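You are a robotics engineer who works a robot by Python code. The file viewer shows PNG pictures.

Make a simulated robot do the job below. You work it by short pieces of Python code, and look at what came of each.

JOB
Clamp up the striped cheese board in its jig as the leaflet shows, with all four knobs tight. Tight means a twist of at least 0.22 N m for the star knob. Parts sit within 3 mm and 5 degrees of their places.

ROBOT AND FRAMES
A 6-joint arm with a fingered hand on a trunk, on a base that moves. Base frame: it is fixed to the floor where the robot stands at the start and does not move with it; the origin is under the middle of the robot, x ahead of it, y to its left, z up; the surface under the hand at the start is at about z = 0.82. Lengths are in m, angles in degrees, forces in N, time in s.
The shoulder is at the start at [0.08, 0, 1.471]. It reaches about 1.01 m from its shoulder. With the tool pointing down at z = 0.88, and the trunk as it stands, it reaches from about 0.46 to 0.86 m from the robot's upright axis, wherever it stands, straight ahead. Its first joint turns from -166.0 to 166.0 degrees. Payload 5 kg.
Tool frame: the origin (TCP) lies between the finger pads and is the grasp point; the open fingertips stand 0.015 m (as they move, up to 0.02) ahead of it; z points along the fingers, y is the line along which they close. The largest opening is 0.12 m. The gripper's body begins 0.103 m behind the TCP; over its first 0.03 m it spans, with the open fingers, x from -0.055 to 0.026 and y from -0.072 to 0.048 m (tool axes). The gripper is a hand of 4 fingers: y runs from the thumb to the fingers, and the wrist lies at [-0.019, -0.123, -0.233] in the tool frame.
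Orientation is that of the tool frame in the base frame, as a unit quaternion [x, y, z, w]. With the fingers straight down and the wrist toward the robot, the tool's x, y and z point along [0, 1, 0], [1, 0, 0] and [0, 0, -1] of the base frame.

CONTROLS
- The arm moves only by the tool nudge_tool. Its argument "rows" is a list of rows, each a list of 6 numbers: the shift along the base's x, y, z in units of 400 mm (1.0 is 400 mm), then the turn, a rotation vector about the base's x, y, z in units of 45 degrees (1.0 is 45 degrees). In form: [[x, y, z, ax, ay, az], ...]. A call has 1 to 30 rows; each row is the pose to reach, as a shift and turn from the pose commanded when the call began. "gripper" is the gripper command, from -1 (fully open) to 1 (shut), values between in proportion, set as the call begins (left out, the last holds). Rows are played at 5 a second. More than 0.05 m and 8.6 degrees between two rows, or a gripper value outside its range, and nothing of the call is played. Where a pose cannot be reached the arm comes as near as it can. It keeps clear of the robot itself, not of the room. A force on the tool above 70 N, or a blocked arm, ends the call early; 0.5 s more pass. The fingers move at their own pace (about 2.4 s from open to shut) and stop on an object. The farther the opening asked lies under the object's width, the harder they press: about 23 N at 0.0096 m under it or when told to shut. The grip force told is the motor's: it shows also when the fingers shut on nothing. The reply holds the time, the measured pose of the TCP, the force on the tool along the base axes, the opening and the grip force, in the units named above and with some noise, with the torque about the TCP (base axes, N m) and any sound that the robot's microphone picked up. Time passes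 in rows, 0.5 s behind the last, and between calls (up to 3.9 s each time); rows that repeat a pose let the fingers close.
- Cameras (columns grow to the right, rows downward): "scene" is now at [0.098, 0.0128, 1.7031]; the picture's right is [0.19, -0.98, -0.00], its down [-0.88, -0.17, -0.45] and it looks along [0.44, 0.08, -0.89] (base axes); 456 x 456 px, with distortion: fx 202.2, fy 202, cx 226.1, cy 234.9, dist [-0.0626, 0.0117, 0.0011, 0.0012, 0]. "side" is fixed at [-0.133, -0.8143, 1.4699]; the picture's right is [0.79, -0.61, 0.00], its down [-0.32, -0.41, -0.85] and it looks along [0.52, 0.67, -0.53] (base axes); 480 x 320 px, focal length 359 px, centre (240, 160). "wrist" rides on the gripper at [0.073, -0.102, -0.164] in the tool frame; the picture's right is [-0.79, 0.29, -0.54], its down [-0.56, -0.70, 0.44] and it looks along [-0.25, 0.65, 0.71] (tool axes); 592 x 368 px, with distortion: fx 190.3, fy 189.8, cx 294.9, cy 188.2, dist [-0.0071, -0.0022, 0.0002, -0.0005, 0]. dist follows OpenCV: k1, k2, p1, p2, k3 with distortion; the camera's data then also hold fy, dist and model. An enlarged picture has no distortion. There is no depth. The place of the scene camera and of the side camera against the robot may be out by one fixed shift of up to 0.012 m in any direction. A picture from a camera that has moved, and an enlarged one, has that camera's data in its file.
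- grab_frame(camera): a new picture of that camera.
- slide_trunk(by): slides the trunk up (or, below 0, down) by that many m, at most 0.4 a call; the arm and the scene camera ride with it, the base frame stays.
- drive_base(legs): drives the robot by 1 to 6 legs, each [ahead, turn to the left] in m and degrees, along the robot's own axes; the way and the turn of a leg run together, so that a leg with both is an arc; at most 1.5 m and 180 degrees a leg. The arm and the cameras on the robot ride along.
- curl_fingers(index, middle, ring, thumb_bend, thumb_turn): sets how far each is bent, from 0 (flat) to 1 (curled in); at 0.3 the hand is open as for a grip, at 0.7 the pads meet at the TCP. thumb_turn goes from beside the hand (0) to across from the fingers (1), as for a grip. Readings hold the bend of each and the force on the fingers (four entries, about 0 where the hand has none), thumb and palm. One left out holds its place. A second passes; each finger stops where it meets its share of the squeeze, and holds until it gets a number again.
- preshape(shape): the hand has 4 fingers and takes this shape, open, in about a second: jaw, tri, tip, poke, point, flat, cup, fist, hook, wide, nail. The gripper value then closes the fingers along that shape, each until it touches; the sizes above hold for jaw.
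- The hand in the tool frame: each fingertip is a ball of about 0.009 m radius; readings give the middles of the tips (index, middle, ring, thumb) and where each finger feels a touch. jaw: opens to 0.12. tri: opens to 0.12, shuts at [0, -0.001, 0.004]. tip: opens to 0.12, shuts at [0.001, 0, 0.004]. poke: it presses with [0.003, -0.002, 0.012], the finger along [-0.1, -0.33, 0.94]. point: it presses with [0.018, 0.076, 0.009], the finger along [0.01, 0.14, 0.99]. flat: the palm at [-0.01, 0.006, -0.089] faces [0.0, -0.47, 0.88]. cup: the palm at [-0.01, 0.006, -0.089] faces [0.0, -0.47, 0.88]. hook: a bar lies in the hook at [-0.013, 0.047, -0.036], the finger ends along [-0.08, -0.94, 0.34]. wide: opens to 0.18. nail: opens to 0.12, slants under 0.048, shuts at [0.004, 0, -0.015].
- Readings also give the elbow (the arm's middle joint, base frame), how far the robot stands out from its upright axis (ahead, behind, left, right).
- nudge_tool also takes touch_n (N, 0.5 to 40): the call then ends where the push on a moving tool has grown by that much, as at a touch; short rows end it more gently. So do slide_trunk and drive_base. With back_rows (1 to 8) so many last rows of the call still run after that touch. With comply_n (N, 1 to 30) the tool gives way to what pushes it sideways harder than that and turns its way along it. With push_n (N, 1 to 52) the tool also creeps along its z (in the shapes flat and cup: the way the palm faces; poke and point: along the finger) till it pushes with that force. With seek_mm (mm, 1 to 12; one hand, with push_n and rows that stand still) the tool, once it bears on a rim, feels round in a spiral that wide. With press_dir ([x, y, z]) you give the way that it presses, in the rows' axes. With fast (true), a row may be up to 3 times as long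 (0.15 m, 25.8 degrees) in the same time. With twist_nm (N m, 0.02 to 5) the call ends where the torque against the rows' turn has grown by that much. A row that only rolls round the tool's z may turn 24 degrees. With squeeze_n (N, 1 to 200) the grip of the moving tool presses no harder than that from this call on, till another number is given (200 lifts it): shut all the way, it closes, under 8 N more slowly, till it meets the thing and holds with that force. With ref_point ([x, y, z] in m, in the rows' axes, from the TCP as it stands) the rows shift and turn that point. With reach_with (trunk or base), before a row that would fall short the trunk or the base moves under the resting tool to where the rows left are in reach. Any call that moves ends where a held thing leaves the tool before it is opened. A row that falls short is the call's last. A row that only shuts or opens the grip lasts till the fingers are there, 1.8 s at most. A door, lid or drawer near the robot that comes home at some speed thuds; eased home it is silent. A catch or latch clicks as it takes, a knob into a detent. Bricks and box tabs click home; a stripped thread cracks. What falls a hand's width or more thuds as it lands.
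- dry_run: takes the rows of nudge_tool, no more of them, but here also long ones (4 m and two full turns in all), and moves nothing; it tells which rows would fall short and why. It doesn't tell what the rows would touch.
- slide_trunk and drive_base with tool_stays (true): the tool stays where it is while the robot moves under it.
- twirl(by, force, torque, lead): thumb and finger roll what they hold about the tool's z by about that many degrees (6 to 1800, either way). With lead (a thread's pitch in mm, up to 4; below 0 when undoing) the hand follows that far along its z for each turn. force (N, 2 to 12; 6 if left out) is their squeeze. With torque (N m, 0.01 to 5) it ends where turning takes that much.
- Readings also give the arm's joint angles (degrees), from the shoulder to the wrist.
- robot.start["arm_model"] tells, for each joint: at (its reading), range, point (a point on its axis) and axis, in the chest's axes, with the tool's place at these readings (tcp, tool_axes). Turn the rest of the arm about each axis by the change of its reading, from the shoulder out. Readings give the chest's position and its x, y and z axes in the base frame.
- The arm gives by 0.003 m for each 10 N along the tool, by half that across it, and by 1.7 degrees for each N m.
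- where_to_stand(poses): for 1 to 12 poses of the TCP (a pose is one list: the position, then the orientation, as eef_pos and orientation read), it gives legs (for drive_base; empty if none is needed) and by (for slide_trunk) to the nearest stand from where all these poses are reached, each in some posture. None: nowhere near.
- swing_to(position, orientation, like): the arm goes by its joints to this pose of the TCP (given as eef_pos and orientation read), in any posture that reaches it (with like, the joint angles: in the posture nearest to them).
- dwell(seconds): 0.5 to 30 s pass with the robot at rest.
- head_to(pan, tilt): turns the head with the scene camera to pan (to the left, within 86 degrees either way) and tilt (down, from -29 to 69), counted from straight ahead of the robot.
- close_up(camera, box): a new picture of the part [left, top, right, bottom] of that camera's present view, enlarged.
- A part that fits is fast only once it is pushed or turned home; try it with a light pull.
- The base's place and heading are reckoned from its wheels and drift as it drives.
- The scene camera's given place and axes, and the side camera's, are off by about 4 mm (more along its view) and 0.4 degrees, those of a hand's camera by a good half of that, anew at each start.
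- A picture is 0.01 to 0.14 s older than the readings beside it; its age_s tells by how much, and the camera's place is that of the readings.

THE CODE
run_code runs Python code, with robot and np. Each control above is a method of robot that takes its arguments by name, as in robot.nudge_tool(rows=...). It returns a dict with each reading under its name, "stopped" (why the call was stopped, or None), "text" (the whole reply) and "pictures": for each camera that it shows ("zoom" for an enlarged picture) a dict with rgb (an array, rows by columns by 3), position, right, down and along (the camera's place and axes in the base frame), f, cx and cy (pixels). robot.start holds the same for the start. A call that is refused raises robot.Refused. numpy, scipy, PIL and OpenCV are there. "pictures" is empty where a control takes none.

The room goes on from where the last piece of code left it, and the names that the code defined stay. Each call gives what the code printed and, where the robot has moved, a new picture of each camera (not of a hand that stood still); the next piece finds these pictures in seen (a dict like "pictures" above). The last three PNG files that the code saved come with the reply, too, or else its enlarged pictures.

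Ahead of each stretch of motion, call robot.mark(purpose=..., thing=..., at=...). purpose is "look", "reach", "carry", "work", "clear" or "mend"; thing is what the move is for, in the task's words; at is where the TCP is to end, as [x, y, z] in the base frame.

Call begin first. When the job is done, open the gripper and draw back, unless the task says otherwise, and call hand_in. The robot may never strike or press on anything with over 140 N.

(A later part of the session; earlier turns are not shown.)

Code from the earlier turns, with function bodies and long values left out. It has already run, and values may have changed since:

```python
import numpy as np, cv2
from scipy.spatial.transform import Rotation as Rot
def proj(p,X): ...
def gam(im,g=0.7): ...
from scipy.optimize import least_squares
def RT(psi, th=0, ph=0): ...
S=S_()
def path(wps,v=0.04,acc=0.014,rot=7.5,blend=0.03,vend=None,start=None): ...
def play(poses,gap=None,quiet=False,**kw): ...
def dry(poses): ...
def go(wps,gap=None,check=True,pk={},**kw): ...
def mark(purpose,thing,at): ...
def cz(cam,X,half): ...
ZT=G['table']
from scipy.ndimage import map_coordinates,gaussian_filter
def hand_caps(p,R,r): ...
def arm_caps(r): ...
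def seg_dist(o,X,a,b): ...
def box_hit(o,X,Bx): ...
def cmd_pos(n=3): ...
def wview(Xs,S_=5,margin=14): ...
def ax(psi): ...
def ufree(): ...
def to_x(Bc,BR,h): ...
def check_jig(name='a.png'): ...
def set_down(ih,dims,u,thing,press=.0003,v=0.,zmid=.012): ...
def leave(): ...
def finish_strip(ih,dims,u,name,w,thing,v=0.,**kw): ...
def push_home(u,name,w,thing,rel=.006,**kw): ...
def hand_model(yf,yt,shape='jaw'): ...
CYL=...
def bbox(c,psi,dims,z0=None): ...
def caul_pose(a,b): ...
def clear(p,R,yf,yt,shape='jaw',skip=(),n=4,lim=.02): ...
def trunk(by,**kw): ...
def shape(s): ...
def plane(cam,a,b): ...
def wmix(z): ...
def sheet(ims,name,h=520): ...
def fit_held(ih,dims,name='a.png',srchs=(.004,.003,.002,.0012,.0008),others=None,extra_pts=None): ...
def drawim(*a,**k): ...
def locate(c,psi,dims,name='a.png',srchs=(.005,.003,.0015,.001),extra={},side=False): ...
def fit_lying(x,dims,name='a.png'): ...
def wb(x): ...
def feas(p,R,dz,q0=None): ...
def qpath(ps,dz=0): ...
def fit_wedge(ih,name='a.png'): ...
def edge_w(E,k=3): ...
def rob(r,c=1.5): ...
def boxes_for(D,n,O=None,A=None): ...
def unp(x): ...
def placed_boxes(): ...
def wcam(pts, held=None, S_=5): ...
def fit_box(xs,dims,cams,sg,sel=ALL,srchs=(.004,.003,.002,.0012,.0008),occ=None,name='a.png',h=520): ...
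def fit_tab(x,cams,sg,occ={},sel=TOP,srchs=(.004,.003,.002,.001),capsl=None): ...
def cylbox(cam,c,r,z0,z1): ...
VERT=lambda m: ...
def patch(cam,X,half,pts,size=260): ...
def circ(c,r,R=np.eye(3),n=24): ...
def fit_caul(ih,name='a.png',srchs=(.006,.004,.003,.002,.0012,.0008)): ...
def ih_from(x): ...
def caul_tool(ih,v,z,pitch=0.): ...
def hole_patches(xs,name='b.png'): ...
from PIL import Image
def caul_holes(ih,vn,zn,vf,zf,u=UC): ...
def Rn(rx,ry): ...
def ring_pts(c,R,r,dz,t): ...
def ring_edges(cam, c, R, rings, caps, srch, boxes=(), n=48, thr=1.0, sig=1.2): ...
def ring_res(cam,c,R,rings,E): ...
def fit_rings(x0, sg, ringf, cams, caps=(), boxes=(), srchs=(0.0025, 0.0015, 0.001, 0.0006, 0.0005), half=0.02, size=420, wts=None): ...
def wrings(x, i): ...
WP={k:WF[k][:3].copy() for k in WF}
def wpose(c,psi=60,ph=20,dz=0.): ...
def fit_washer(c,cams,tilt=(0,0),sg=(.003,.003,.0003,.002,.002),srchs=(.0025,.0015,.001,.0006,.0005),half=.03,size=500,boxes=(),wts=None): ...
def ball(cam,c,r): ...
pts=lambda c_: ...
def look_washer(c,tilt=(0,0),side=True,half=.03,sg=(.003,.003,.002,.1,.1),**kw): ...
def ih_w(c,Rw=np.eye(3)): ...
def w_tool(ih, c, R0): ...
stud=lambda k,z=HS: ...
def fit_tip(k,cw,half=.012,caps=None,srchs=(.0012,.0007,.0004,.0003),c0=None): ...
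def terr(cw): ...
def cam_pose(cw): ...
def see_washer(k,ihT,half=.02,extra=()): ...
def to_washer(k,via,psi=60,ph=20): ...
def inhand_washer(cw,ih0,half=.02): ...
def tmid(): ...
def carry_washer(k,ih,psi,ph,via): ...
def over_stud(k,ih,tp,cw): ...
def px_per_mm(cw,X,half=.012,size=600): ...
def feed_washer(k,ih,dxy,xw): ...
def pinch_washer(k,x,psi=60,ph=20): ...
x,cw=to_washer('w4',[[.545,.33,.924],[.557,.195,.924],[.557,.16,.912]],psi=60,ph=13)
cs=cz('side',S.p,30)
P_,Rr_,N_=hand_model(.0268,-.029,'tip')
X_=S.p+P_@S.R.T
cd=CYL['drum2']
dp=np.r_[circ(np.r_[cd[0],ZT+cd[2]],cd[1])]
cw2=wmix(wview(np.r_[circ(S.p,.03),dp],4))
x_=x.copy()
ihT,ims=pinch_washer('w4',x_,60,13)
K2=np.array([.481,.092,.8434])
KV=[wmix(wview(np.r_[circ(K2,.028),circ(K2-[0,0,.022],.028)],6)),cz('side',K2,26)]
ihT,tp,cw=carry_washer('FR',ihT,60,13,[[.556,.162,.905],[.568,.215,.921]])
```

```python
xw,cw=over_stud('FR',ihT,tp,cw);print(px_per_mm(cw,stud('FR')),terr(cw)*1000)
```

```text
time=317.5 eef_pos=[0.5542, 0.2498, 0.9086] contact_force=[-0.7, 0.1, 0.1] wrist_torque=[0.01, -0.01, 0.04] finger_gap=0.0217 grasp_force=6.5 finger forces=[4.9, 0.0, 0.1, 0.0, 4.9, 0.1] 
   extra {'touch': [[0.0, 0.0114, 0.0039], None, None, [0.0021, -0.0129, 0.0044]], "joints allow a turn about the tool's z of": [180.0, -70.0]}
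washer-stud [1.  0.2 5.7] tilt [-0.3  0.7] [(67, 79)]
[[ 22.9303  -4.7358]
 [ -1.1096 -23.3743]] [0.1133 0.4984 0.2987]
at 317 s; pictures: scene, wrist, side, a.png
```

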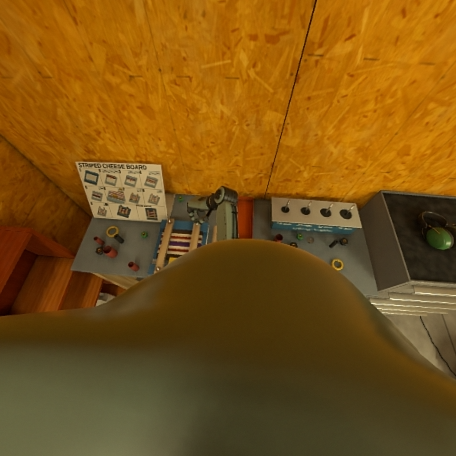

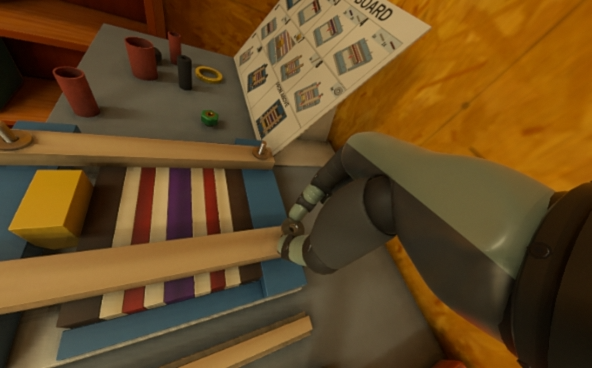

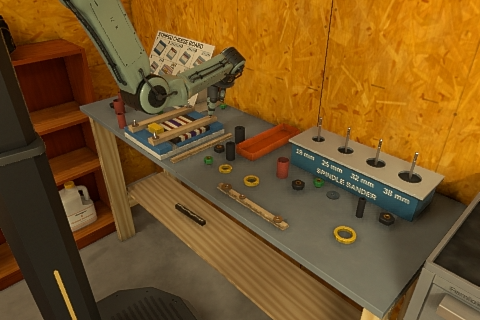

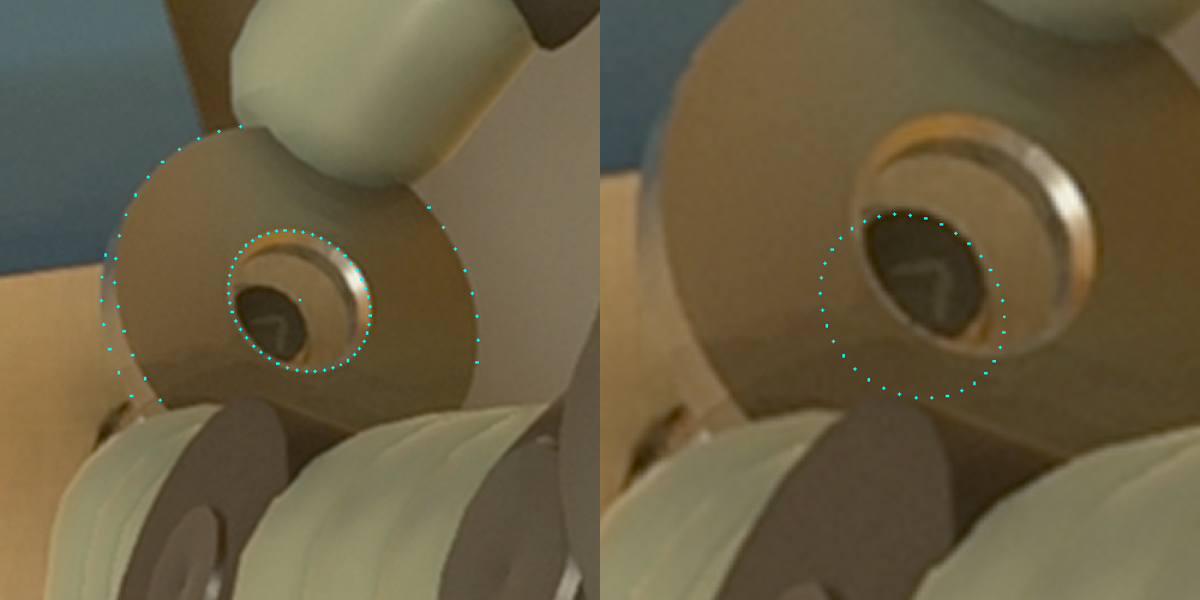

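```python
xw,cw=feed_washer('FR',ihT,(-.0002,.0002),xw)
# knob: brass ring on top, in both stored views
x,ims,inf=fit_rings(np.r_[K2+[0,0,-.001],0,0,.0085,.005],[.003,.003,.003,.002,.002,.001,.001],lambda x,i:[(x[5],0,'all')]+([(x[6],0,'all')] if i==0 else []),KV,half=.03,size=700)
print(x[:3],x[5:]*1000,inf);KT=x[:3].copy()
# top-down rectified view
def rect(cam,c,half=.025,n=500,R=np.eye(3)):
    g=np.linspace(-half,half,n);U,V=np.meshgrid(g,g);X=np.array(c)+np.stack([-V.ravel(),-U.ravel(),0*U.ravel()],1)@R.T
    P=proj(cam,X).astype(np.float32).reshape(n,n,2);return Image.fromarray(cv2.remap(gam(cam['rgb'],.6),P[...,0],P[...,1],cv2.INTER_CUBIC))
sheet(ims+[rect(KV[0],KT-[0,0,.002],n=700)],'b.png',700)
```

```text
time=319.4 eef_pos=[0.5531, 0.2507, 0.8945] contact_force=[0.3, -0.1, -0.2] wrist_torque=[0.04, 0.0, -0.02] finger_gap=0.0218 grasp_force=6.1 finger forces=[4.9, 0.1, 0.0, 0.1, 4.8, 0.0] 
   extra {'touch': [[0.0007, 0.0112, 0.0041], None, None, [0.0013, -0.013, 0.0042]], "joints allow a turn about the tool's z of": [170.0, -70.0]}
washer-stud [ 0.6  0.3 -8.5] tilt [-1.1  0.7] [(53, 63)]
[0.481  0.0908 0.843 ] [8.0401 4.3385] [(94, 96), (45, 48)]
at 319 s; pictures: scene, wrist, side, a.png
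```

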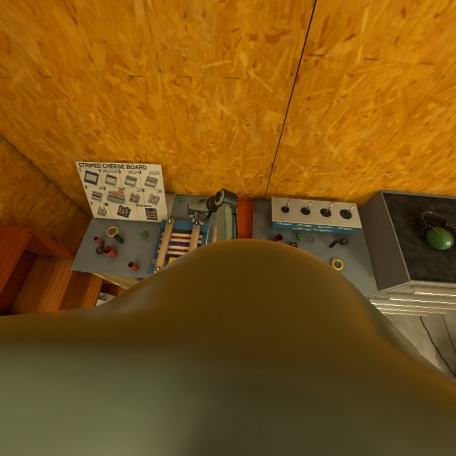

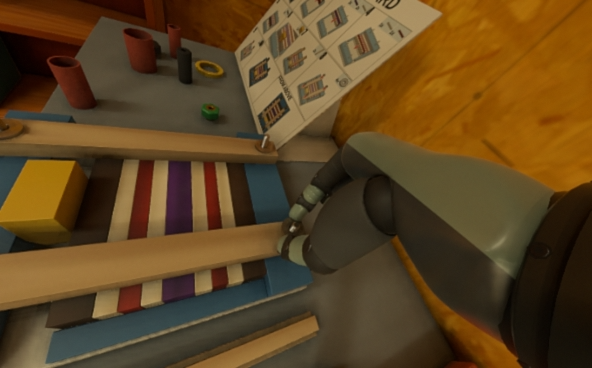

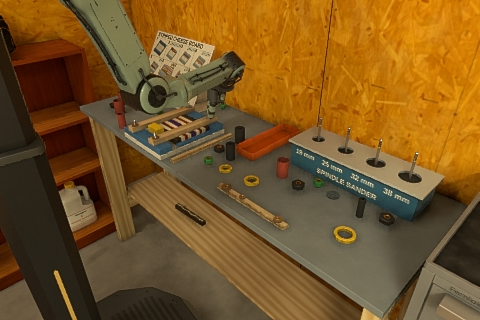

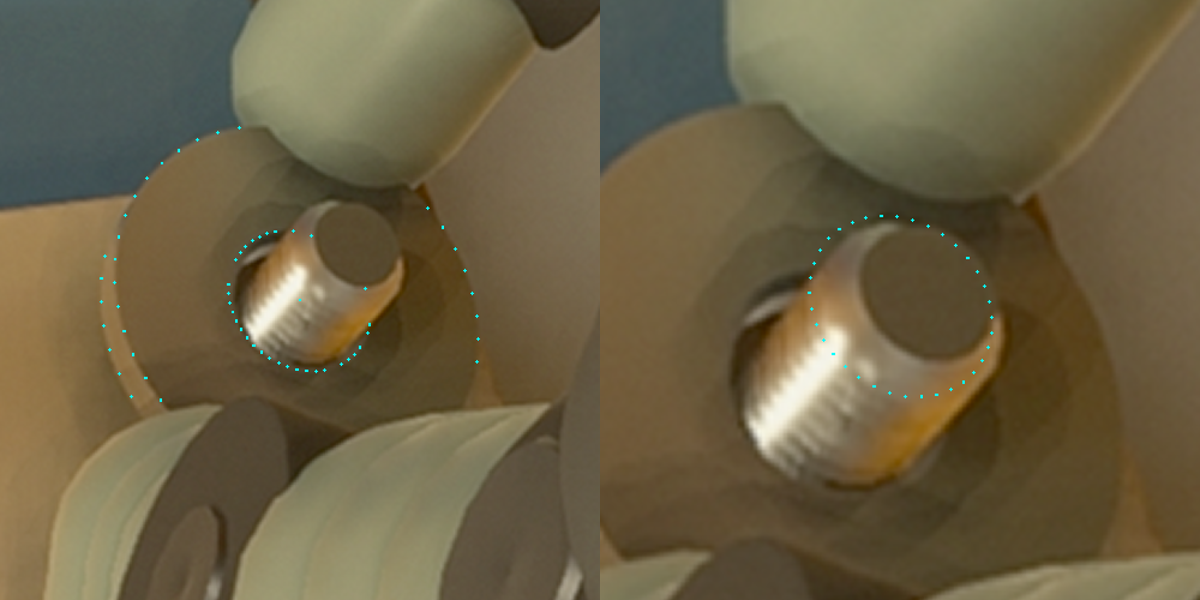

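```python
sheet(ims+[rect(KV[0],KT-[0,0,.002],n=700)],'a.png',640)
KP={'K1':np.array([.339,.698,.843]),'K2':KT,'K3':np.array([.540,-.231,.843]),'K4':np.array([.610,-.481,.843])}
ims2=[]
for k in('K3','K4'):
    for cam in('side','scene'):
        c_=cz(cam,KP[k],26 if cam=='side' else 20);ims2.append(patch(c_,KP[k],.04,circ(KP[k],.008),450))
sheet(ims2,'b.png',450)
c_=cz('scene',KP['K1'],25);cw1=wmix(wview(circ(KP['K1'],.06),6));c2=cz('side',KP['K1'],26)
sheet([patch(q,KP['K1'],.09,circ(KP['K1'],.008),600) for q in(c_,cw1,c2)],'c.png',600)
```

```text
at 319 s; pictures: a.png, b.png, c.png
```

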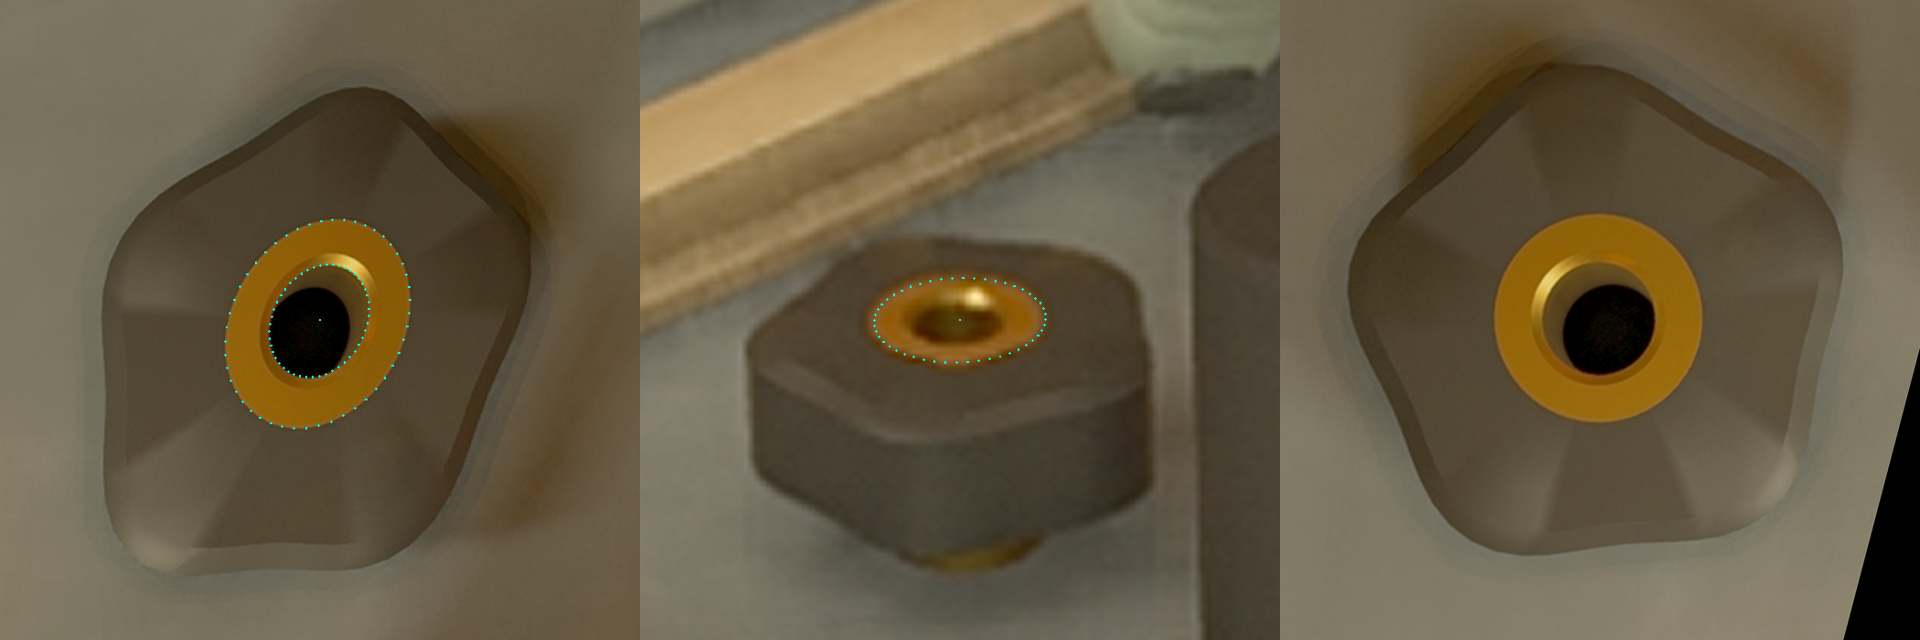

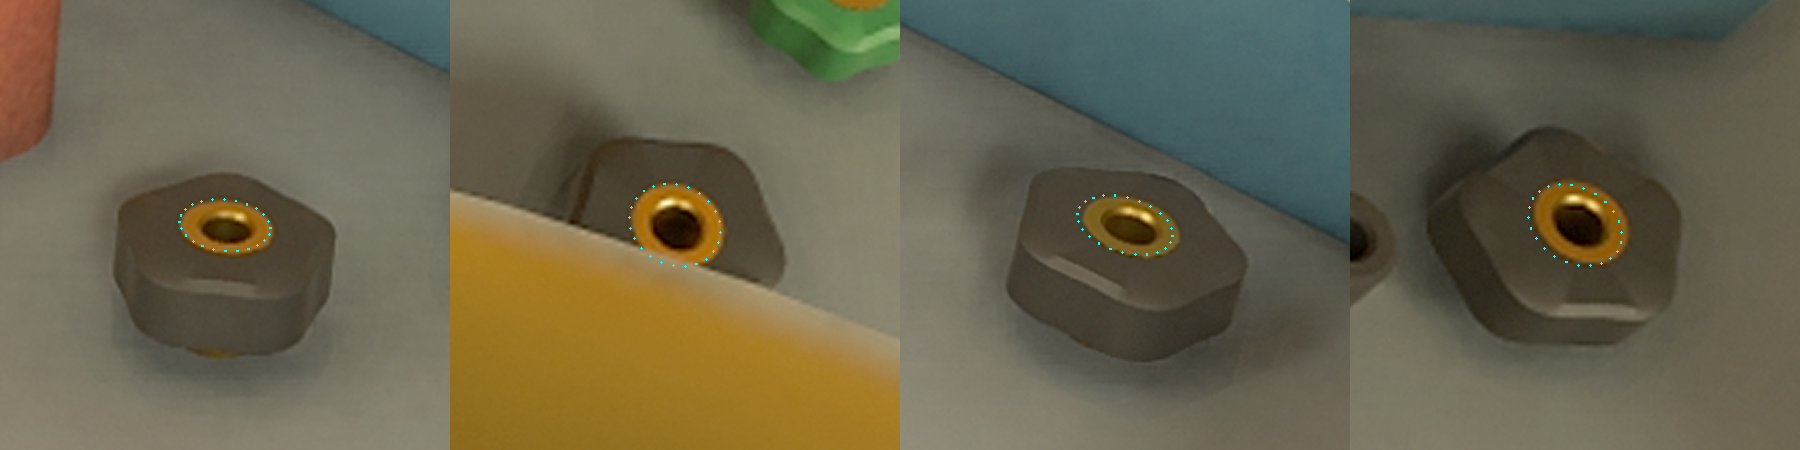

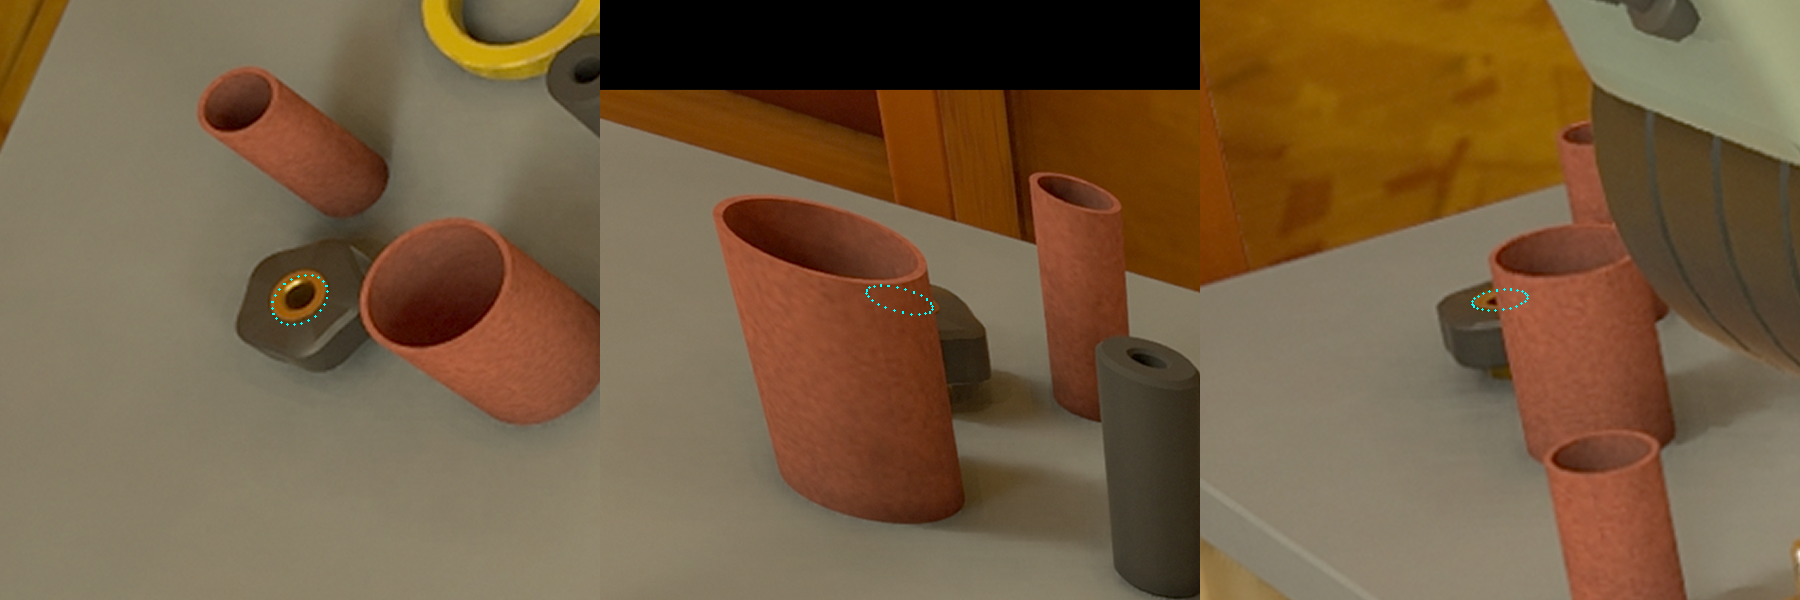

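```python
def kpose(c,psi,dz=0.):
    R=RT(psi);return np.array([c[0],c[1],ZT+.0178+dz])-R@[.0007,0,0],R
for psi in(36,42,48): print(psi,clear(*kpose(KT,psi),.035,-.036,'tip',skip=('K2',)),feas(*kpose(KT,psi),.04)[0])
def to_knob(k,psi,via,dz=.036,v=.03,first=.022):
    p,R=kpose(KP[k],psi,dz)
    wps=[(S.p+[0,0,first],S.R)]+[(v_,None) if len(v_)==3 else v_ for v_ in via[:-1]]+[(via[-1],R),(p,R)]
    ps=[(S.p,S.R)]+path(wps,v=v,acc=.008,blend=.02,vend=.006)
    t=dry(ps);assert 'every row' in t,t
    print('min clear',min([(clear(p_,R_,.035,-.036,'tip',n=1) or [(99,)])[0] for p_,R_ in ps[3:]]))
    mark('reach','star knob',p)
    return play(ps,gap=.052)
r=to_knob('K2',42,[[.535,.215,.922],[.484,.097,.915]])
```

```text
36 [(3.8, 'bench', 'index'), (10.8, 'drum3', 'ring'), (13.4, 'g4', 'thumb'), (17.1, 'drum2', 'ring')] [ -0.  -9.   0. 101.  23. -62. -41.]
42 [(3.8, 'bench', 'index'), (13.9, 'drum3', 'ring'), (14.7, 'g4', 'thumb'), (15.1, 'drum2', 'ring')] [  1.  -8.   0.  99.  27. -65. -49.]
48 [(3.8, 'bench', 'index'), (14.4, 'drum2', 'ring'), (15.9, 'drum3', 'thumb'), (16.7, 'g4', 'thumb')] [  2.  -6.   0.  98.  30. -69. -56.]
min clear (8.0, 'sFR', 'index')
time=323.7 eef_pos=[0.481, 0.0924, 0.8748] contact_force=[-0.4, 0.2, -0.2] wrist_torque=[0.03, 0.04, -0.03] finger_gap=0.0521 grasp_force=0.1 finger forces=[0.1, 0.1, 0.0, 0.0, 0.0, 0.0] 
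   extra {"joints allow a turn about the tool's z of": [140.0, -90.0]}
at 324 s; pictures: scene, wrist, side
```

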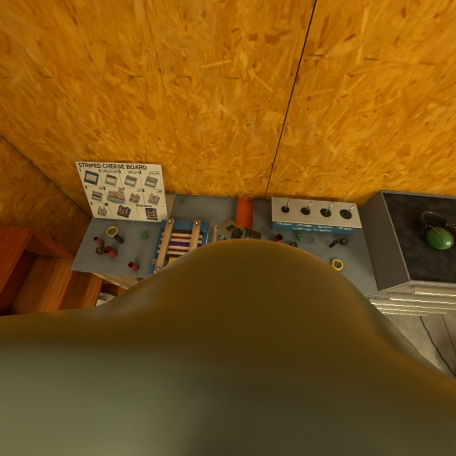

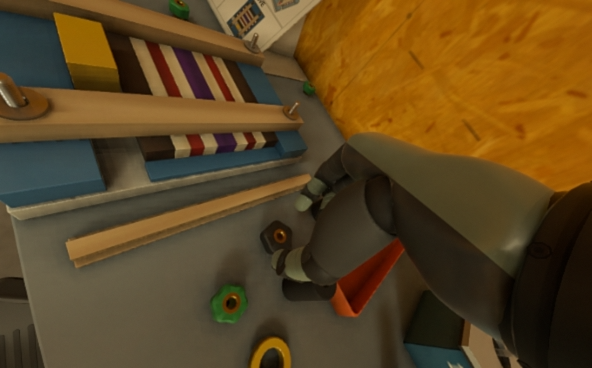

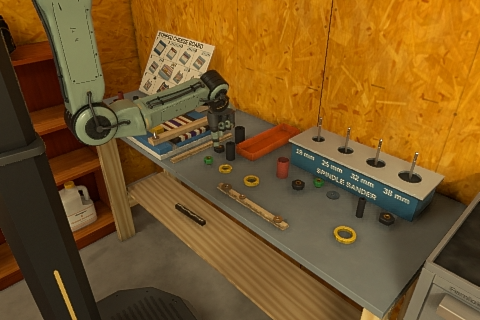

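```python
def KR(x): return Rn(x[3],x[4])@Rot.from_euler('z',x[5]).as_matrix()
def kpts(x,r,dz,amp,t):
    rr=r+amp*np.cos(5*t);return x[:3]+np.stack([rr*np.cos(t),rr*np.sin(t),dz+0*t],1)@KR(x).T
KS=np.array([.00804,.0186,.00135,-.0024,-.0140,-.0216,.008]) # brass r, mean r, amp, side top, side bottom, boss bottom, boss r
def krings(s): return [(s[0],0,0,'all'),(s[1],s[3],s[2],'near'),(s[1]-.0002,s[3]+.0002,s[2],'far'),(s[1],s[4],s[2],'near'),(s[6],s[5],0,'boss')]
def knob_edges(cam,x,s,caps,srch,boxes=(),n=60,thr=.7,sig=1.2):
    if 'sm' not in cam: cam['sm']=gaussian_filter(gam(cam['rgb']).astype(np.float32),(sig,sig,0))
    im=cam['sm'];H,W=im.shape[:2];o=np.array(cam['position']);out=[];R=KR(x)
    for j,(r,dz,amp,part) in enumerate(krings(s)):
        t=np.linspace(0,2*np.pi,n if amp else 40,endpoint=False);X=kpts(x,r,dz,amp,t);Tn=kpts(x,r,dz,amp,t+.01)-X;nr=np.cross(Tn,R[:,2]);nr/=np.linalg.norm(nr,axis=1)[:,None]
        vw=(o-X)/np.linalg.norm(o-X,axis=1)[:,None];f=(nr*vw).sum(1)
        ok={'all':f>-9,'far':f<-.05,'near':f>.08,'boss':f>.08}[part].copy()
        if part=='boss':
            q=(X+vw*((s[4]-dz)/(vw@R[:,2]))[:,None]-x[:3])@R;ok&=np.hypot(q[:,0],q[:,1])>s[1]+s[2]*np.cos(5*np.arctan2(q[:,1],q[:,0]))+.001
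        for Bo in boxes: ok&=~box_hit(o,X,Bo)
        for ca,cb,rr in caps: ok&=seg_dist(o,X,ca,cb)>rr
        P=proj(cam,X);T=proj(cam,X+Tn)-P;T/=np.linalg.norm(T,axis=1)[:,None];N=T[:,::-1]*[1,-1]
        for ti,Xi,p,tt,nn in zip(t[ok],X[ok],P[ok],T[ok],N[ok]):
            dep=(Xi-o)@cam['along'];k=int(max(2,srch*cam['f']/dep))
            if not(k+4<p[0]<W-k-4 and k+4<p[1]<H-k-4):continue
            s_=np.arange(-k-1,k+1.01,.5);Q=p+s_[:,None,None]*nn+np.arange(-1,2)[None,:,None]*tt
            pr=np.stack([map_coordinates(im[...,q],[Q[...,1],Q[...,0]],order=1).mean(1) for q in range(3)],1)
            g=np.linalg.norm(pr[2:]-pr[:-2],axis=1);ss=s_[1:-1]
            pk=[i for i in range(1,len(g)-1) if g[i]>=g[i-1] and g[i]>g[i+1] and g[i]>thr]
            if not pk:continue
            i=max(pk,key=lambda i:min(g[i],20 if j==0 else 6)*np.exp(-.5*(ss[i]/k)**2*1.5))
            dd=ss[i]+.25*(g[i-1]-g[i+1])/(g[i-1]-2*g[i]+g[i+1])
            out.append((j,ti,p+dd*nn,nn,min(g[i]/4,1)))
    return out
def kE_pts(x,s,E):
    rg=np.array([q[:3] for q in krings(s)])[[e[0] for e in E]];return kpts(x,rg[:,0],rg[:,1],rg[:,2],np.array([e[1] for e in E]))
def kres(cam,x,s,E):
    if not E:return np.zeros(0)
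    return ((proj(cam,kE_pts(x,s,E))-np.array([e[2] for e in E]))*np.array([e[3] for e in E])).sum(1)*np.array([e[4] for e in E])
def fit_knob(x0,sg,cams,capsl=None,srchs=(.002,.0012,.0008,.0005),ssg=None,half=.03,size=600,wts=None,boxes=()):
    x=np.r_[x0,KS];x0=x.copy();sg=np.r_[sg,[1e-6]*7 if ssg is None else ssg];wts=wts or [1]*len(cams)
    if capsl is None:
        hc=[(a,b,rr-.002) for a,b,rr in hand_caps(S.p,S.R,S.r)];capsl=[hc]+[hc+arm_caps(S.r)]*(len(cams)-1)
    nf=6 if ssg is None else 13
    for sr in srchs:
        Es=[knob_edges(c_,x[:6],x[6:],cp,sr,boxes) for c_,cp in zip(cams,capsl)]
        def f(y):
            z=np.r_[y,x0[nf:]];return np.r_[np.concatenate([rob(kres(c_,z[:6],z[6:],E),1.2 if sr<.001 else 3)*w for c_,E,w in zip(cams,Es,wts)]),((z-x0)/sg)[:nf]]
        x[:nf]=least_squares(f,x[:nf],x_scale=.001,max_nfev=20).x
    ims=[patch(c_,x[:3]-[0,0,.008],half,np.r_[kE_pts(x[:6],x[6:],E),[x[:3]]] if E else x[None,:3],size) for c_,E in zip(cams,Es)]
    inf=[(int((abs(kres(c_,x[:6],x[6:],E))<1).sum()),len(E)) for c_,E in zip(cams,Es)]
    return (x[:6] if ssg is None else x),ims,inf
x,ims,inf=fit_knob(np.r_[KT,0,0,np.radians(6)],[.001,.001,.001,1e-4,1e-4,.1],KV,[[],[]],ssg=[.0003,.001,.0005,.001,.002,.001,.001])
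print(x[:3],np.degrees(x[5]),(x[6:]*1000).round(2),inf)
cw=wmix(wview(circ(KT,.04),6))
x2,ims2,inf=fit_knob(x[:6],[.002,.002,.0003,1e-4,1e-4,.1],[cw],ssg=[.0001,.0003,.0003,.001,.002,.001,.001]);print(x2[:3],np.degrees(x2[5]),(x2[6:]*1000).round(2),inf)
sheet(ims+ims2,'a.png',620)
```

```text
[0.481  0.0908 0.843 ] 5.652102683042101 [  8.04  18.99   1.2   -1.87 -13.82 -22.7    8.05] [(79, 81), (124, 133)]
[0.4813 0.0905 0.8431] 5.842420202905337 [  8.05  18.87   1.17  -2.01 -13.98 -21.6    8.  ] [(104, 105)]
at 324 s; pictures: a.png
```

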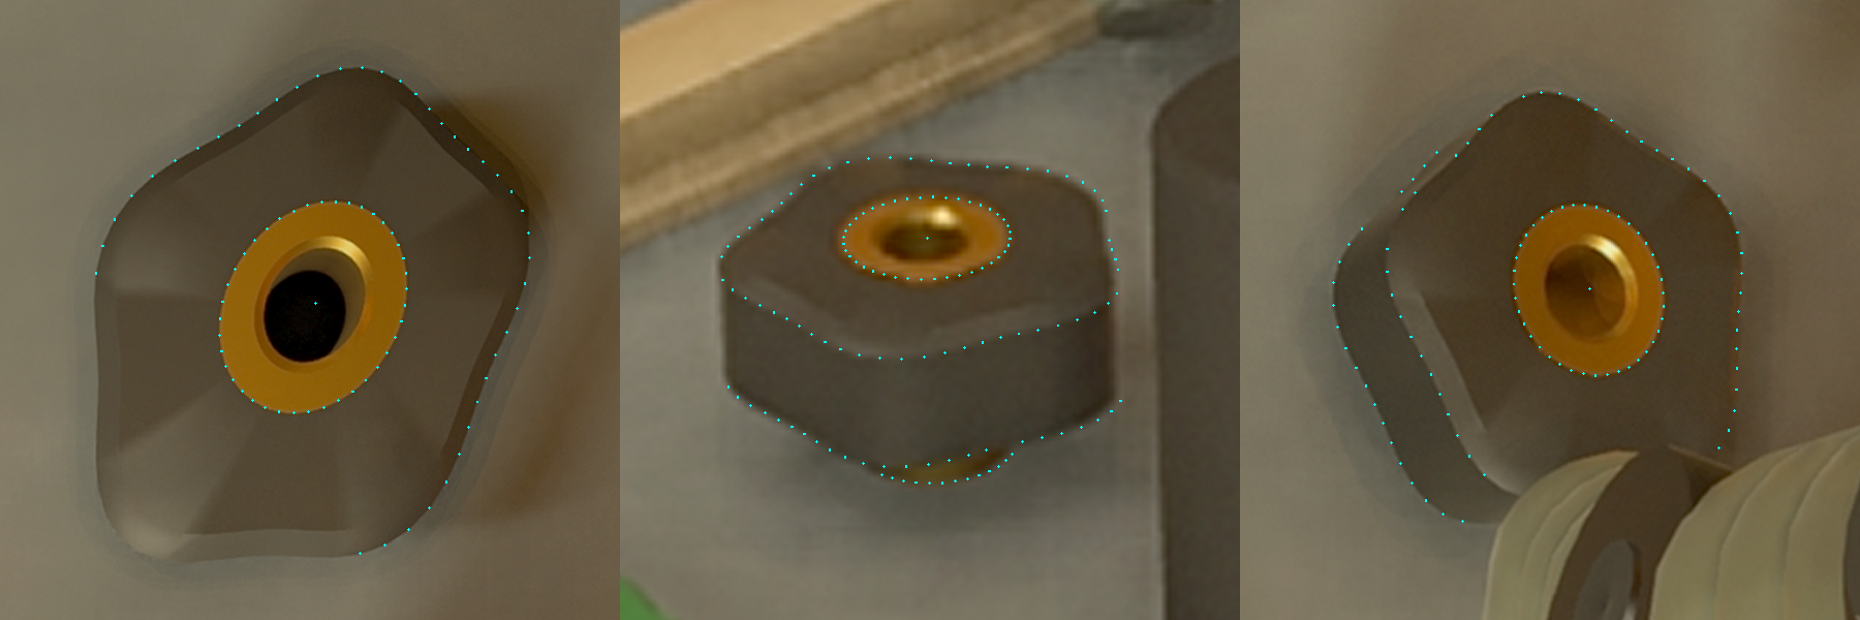

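```python
KS=np.array([.00804,.01886,.00117,-.0020,-.0140,-.0220,.008])
def pinch_knob(x,psi,sq=8):
    p,R=kpose(x[:3],psi);p=p-R[:,1]*.00117*np.cos(5*(np.radians(psi+180)-x[5]))-terr(cw)*[.5,.5,0]
    mark('reach','star knob',p)
    r=go([(p,R)],pk=dict(v=.011,acc=.006,vend=.0025))
    assert not r['stopped'] and np.linalg.norm(r['contact_force'])<2.5 and max(r['finger forces'])<1
    r=play([(S.p,S.R)],gap=0.,squeeze_n=sq);print(r['fingertips'],r.get('touch'))
    c_=wmix(wview(circ(x[:3],.035),6));x1=x.copy();x1[:2]=(S.p+S.R@tmid()+R[:,1]*.00117*np.cos(5*(np.radians(psi+180)-x[5])))[:2]
    xk,ims,inf=fit_knob(x1,[.002,.002,.0007,.02,.02,.1],[c_]);sheet(ims,'a.png',600)
    return ih_k(xk,c_,inf),xk
def ih_k(xk,c_,inf=None):
    pm,Rm=cam_pose(c_);ih=(Rm.T@(xk[:3]-pm),Rm.T@KR(xk))
    print('knob',xk[:3].round(4),'tilt,yaw',np.degrees(xk[3:]).round(1),inf,'in hand',(ih[0]*1000).round(1),'axis',ih[1][:,2].round(3));return ih
def xk_from(ih,pm,Rm):
    R=Rm@ih[1];n=R[:,2];t=np.array([-n[1],n[0]]);Y=Rn(*t).T@R;return np.r_[pm+Rm@ih[0],t,np.arctan2(Y[1,0],Y[0,0])]
ihK,xk=pinch_knob(x2[:6],42)
```

```text
time=325.2 eef_pos=[0.4805, 0.0893, 0.8393] contact_force=[-0.4, 0.0, -0.2] wrist_torque=[0.03, -0.01, 0.02] finger_gap=0.0521 grasp_force=0.1 finger forces=[0.0, 0.0, 0.0, 0.1, 0.0, 0.0] 
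   extra {"joints allow a turn about the tool's z of": [150.0, -110.0]}
time=326.9 eef_pos=[0.4802, 0.0894, 0.8391] contact_force=[-0.3, -0.8, 0.2] wrist_torque=[-0.02, -0.02, 0.01] finger_gap=0.0309 grasp_force=8.1 finger forces=[7.2, 0.0, 0.0, 0.0, 7.2, 0.0] 
   extra {'mean force': [-0.02, 0.2, 0.11], 'touch': [[0.0011, 0.0175, 0.0045], None, None, [0.0, -0.0189, 0.0023]], "joints allow a turn about the tool's z of": [150.0, -110.0]}
[[0.0012, 0.0239, 0.0054], [-0.0122, -0.0044, -0.0631], [-0.033, -0.0086, -0.072], [0.0003, -0.0269, 0.0025]] [[0.0011, 0.0175, 0.0045], None, None, [0.0, -0.0189, 0.0023]]
knob [0.4802 0.0901 0.8432] tilt,yaw [-0.4  0.6  6.6] [(82, 85)] in hand [ 0.5  0.4 -4.1] axis [-0.001  0.009 -1.   ]
at 327 s; pictures: scene, wrist, side, a.png
```

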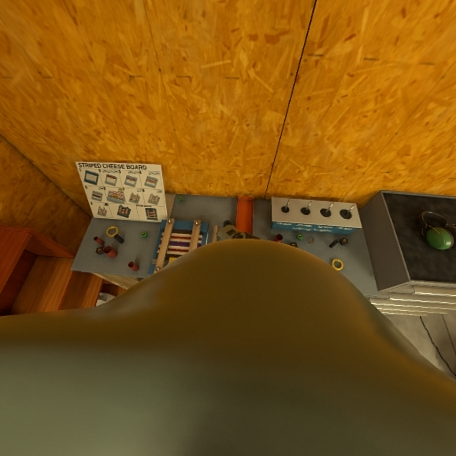

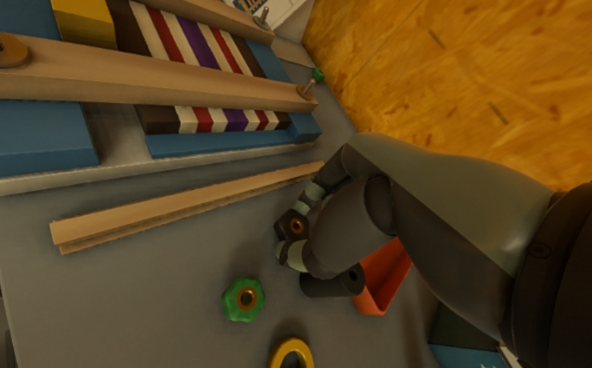

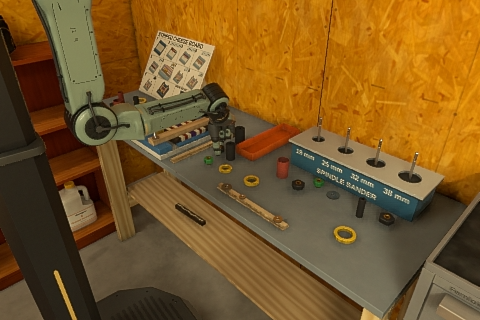

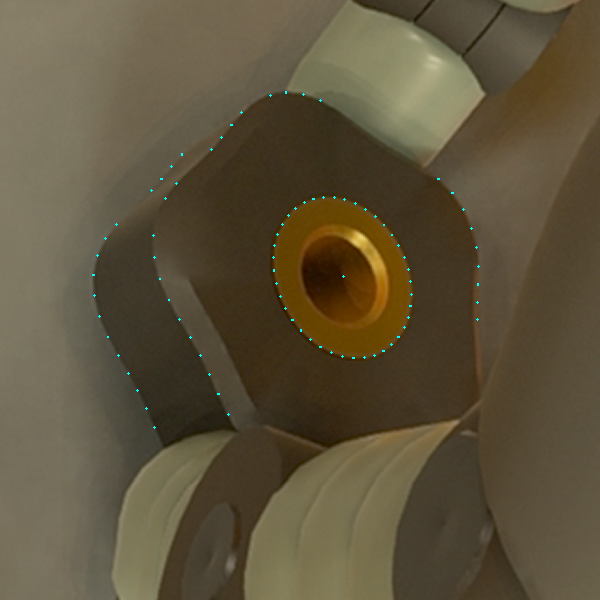

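```python
def k_tool(ih,c,R0): return w_tool((ih[0],ih[1][:,2]),c,R0)
KH=.022
def see_knob(ih,k,side=True,sg=(.001,.001,.0007,.03,.03,.1),srchs=(.0015,.001,.0007,.0005),extra=0.):
    c=S.p+S.R@ih[0];cw=wmix(wview(np.r_[circ(c,.03),circ(stud(k),.012)],6));x0=xk_from(ih,*cam_pose(cw))
    xk,ims,inf=fit_knob(x0,list(sg),[cw],srchs=srchs);ih=ih_k(xk,cw,inf)
    cs=cz('side',c-[0,0,.015],26);u_=stud(k)
    ims.append(patch(cs,c-[0,0,.02],.04,np.r_[circ(xk[:3],.008,KR(xk)),circ(xk[:3]-KR(xk)[:,2]*KH,.008,KR(xk)),circ(u_,.0028,n=10)],600))
    print('bottom-tip',((xk[:3]-KR(xk)[:,2]*KH-u_)*1000).round(1),'err',(terr(cw)*1000).round(1))
    return ih,xk,cw,cs,ims
def carry_knob(k,ih,psi,via,v=.03,first=.035):
    p,R=w_tool((ih[0],np.array([0,0,-1.])),stud(k)+[0,0,KH+.008]-ax(psi)[0]*.020,RT(psi))
    wps=[(S.p+[0,0,first],S.R)]+[(v_,None) if len(v_)==3 else v_ for v_ in via[:-1]]+[(via[-1],R),(p,R)]
    ps=path(wps,v=v,acc=.007,rot=6.5,blend=.018,vend=.006);t=dry(ps);assert 'every row' in t,t
    print('min clear',min([(clear(p_,R_,.025,-.027,'tip',n=1,skip=('K1','K2','K3','K4')) or [(99,)])[0] for p_,R_ in ps[2:]]))
    mark('carry','star knob',p);r=play(ps)
    ih,xk,cw,cs,ims=see_knob(ih,k);tp,im1=fit_tip(k,cw);sheet(im1+ims,'a.png',600)
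    return ih,tp,cw
CYL.pop('K2')
ihK,tp,cw=carry_knob('FR',ihK,42,[[.487,.10,.905],[.556,.21,.934]])
```

```text
min clear (99,)
time=329.8 eef_pos=[0.5655, 0.2347, 0.9256] contact_force=[0.2, 0.3, 0.3] wrist_torque=[-0.01, 0.01, 0.0] finger_gap=0.0311 grasp_force=7.8 finger forces=[7.2, 0.0, 0.0, 0.0, 7.1, 0.1] 
   extra {'touch': [[0.0016, 0.0178, 0.0047], None, None, [-0.0001, -0.0189, 0.0026]], "joints allow a turn about the tool's z of": [140.0, -150.0]}
knob [0.5651 0.2354 0.9302] tilt,yaw [-0.3  0.3  6.2] [(84, 84)] in hand [ 0.4  0.4 -4.1] axis [ 0.005  0.011 -1.   ]
bottom-tip [ 13.4 -14.7   7.4] err [-0.   0.4 -0.5]
tip FR [0.4 0.9 0. ] [(56, 83)]
at 330 s; pictures: scene, wrist, side, a.png
```

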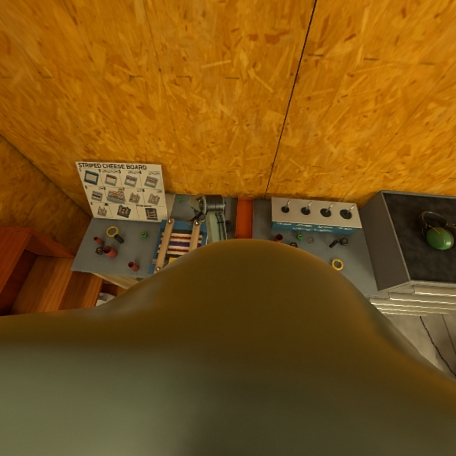

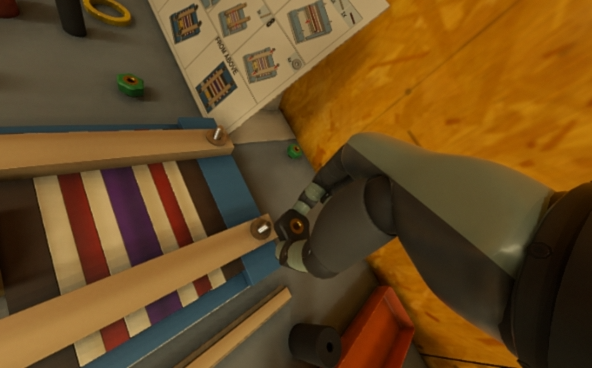

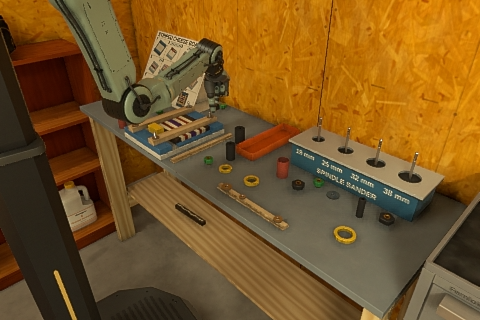

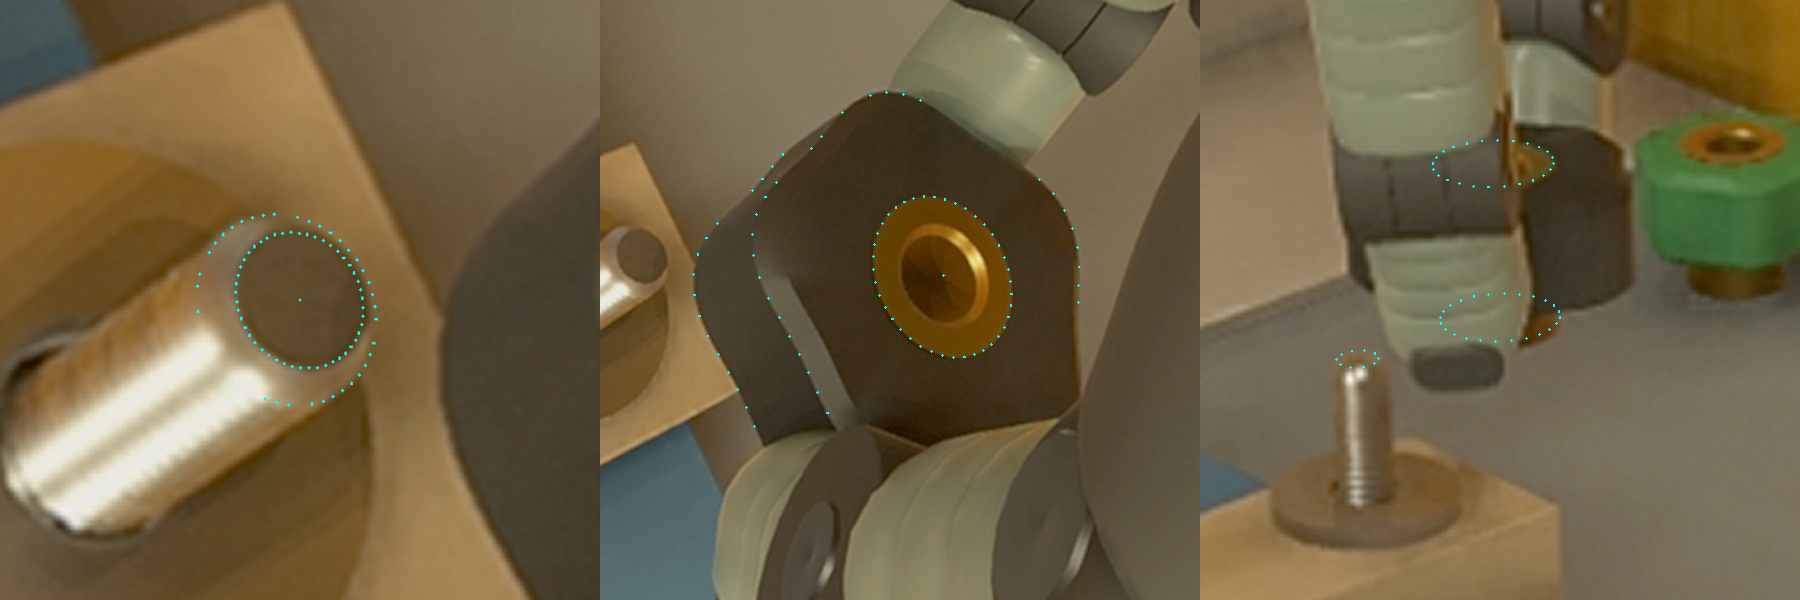

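```python
def knob_on(k,ih,tp,cw,depth=.018,tn=2.5):
    e=terr(cw);t_=tp*.7+stud(k)*.3
    p,R=k_tool(ih,t_+[0,0,KH+.003]-e*[.7,.7,0],S.R)
    R=Rot.from_rotvec(Rot.from_matrix(R@S.R.T).as_rotvec()*.5).as_matrix()@S.R
    p=t_+[0,0,KH+.003]-e*[.7,.7,0]-R@(ih[0]-ih[1][:,2]*KH)-[0,0,KH]
    pe=p-[0,0,.003+depth]
    mark('carry','star knob',p-[0,0,.005])
    ps=path([(p+[0,0,.002],R),(p,R)],v=.005,acc=.004,blend=.002,vend=.002)+path([(pe,R)],v=.0015,acc=.001,start=(p,R))
    r=play(ps,touch_n=tn)
    if r['stopped']:S.p=cmd_pos();S.R=R
    ih,xk,cw,cs,ims=see_knob(ih,k);sheet(ims,'a.png',700);return ih,xk
ihK,xk=knob_on('FR',ihK,tp,cw)
```

```text
time=334.3 eef_pos=[0.5521, 0.2505, 0.9052] contact_force=[-0.2, -0.5, 0.9] wrist_torque=[0.03, -0.03, -0.03] finger_gap=0.0309 grasp_force=8.1 finger forces=[7.7, 0.0, 0.0, 0.0, 7.3, 0.0] STOP:stopped in row 20: the force on the tool changed by as much as was asked; the commanded pose now lies on the row's line, as far along as the tool got
   extra {'touch': [[-0.0003, 0.0178, 0.005], None, None, [-0.0005, -0.0184, 0.0038]], "joints allow a turn about the tool's z of": [180.0, -140.0], 'stopped in row 20': "the force on the tool changed by as much as was asked; the commanded pose now lies on the row's line, as far along as the tool got"}
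knob [0.5524 0.2504 0.9091] tilt,yaw [-0.2  0.3  6.6] [(85, 85)] in hand [ 0.1  0.5 -4.2] axis [ 0.003  0.009 -1.   ]
bottom-tip [  0.6   0.4 -13.6] err [ 0.2 -0.   0. ]
at 334 s; pictures: scene, wrist, side, a.png
```

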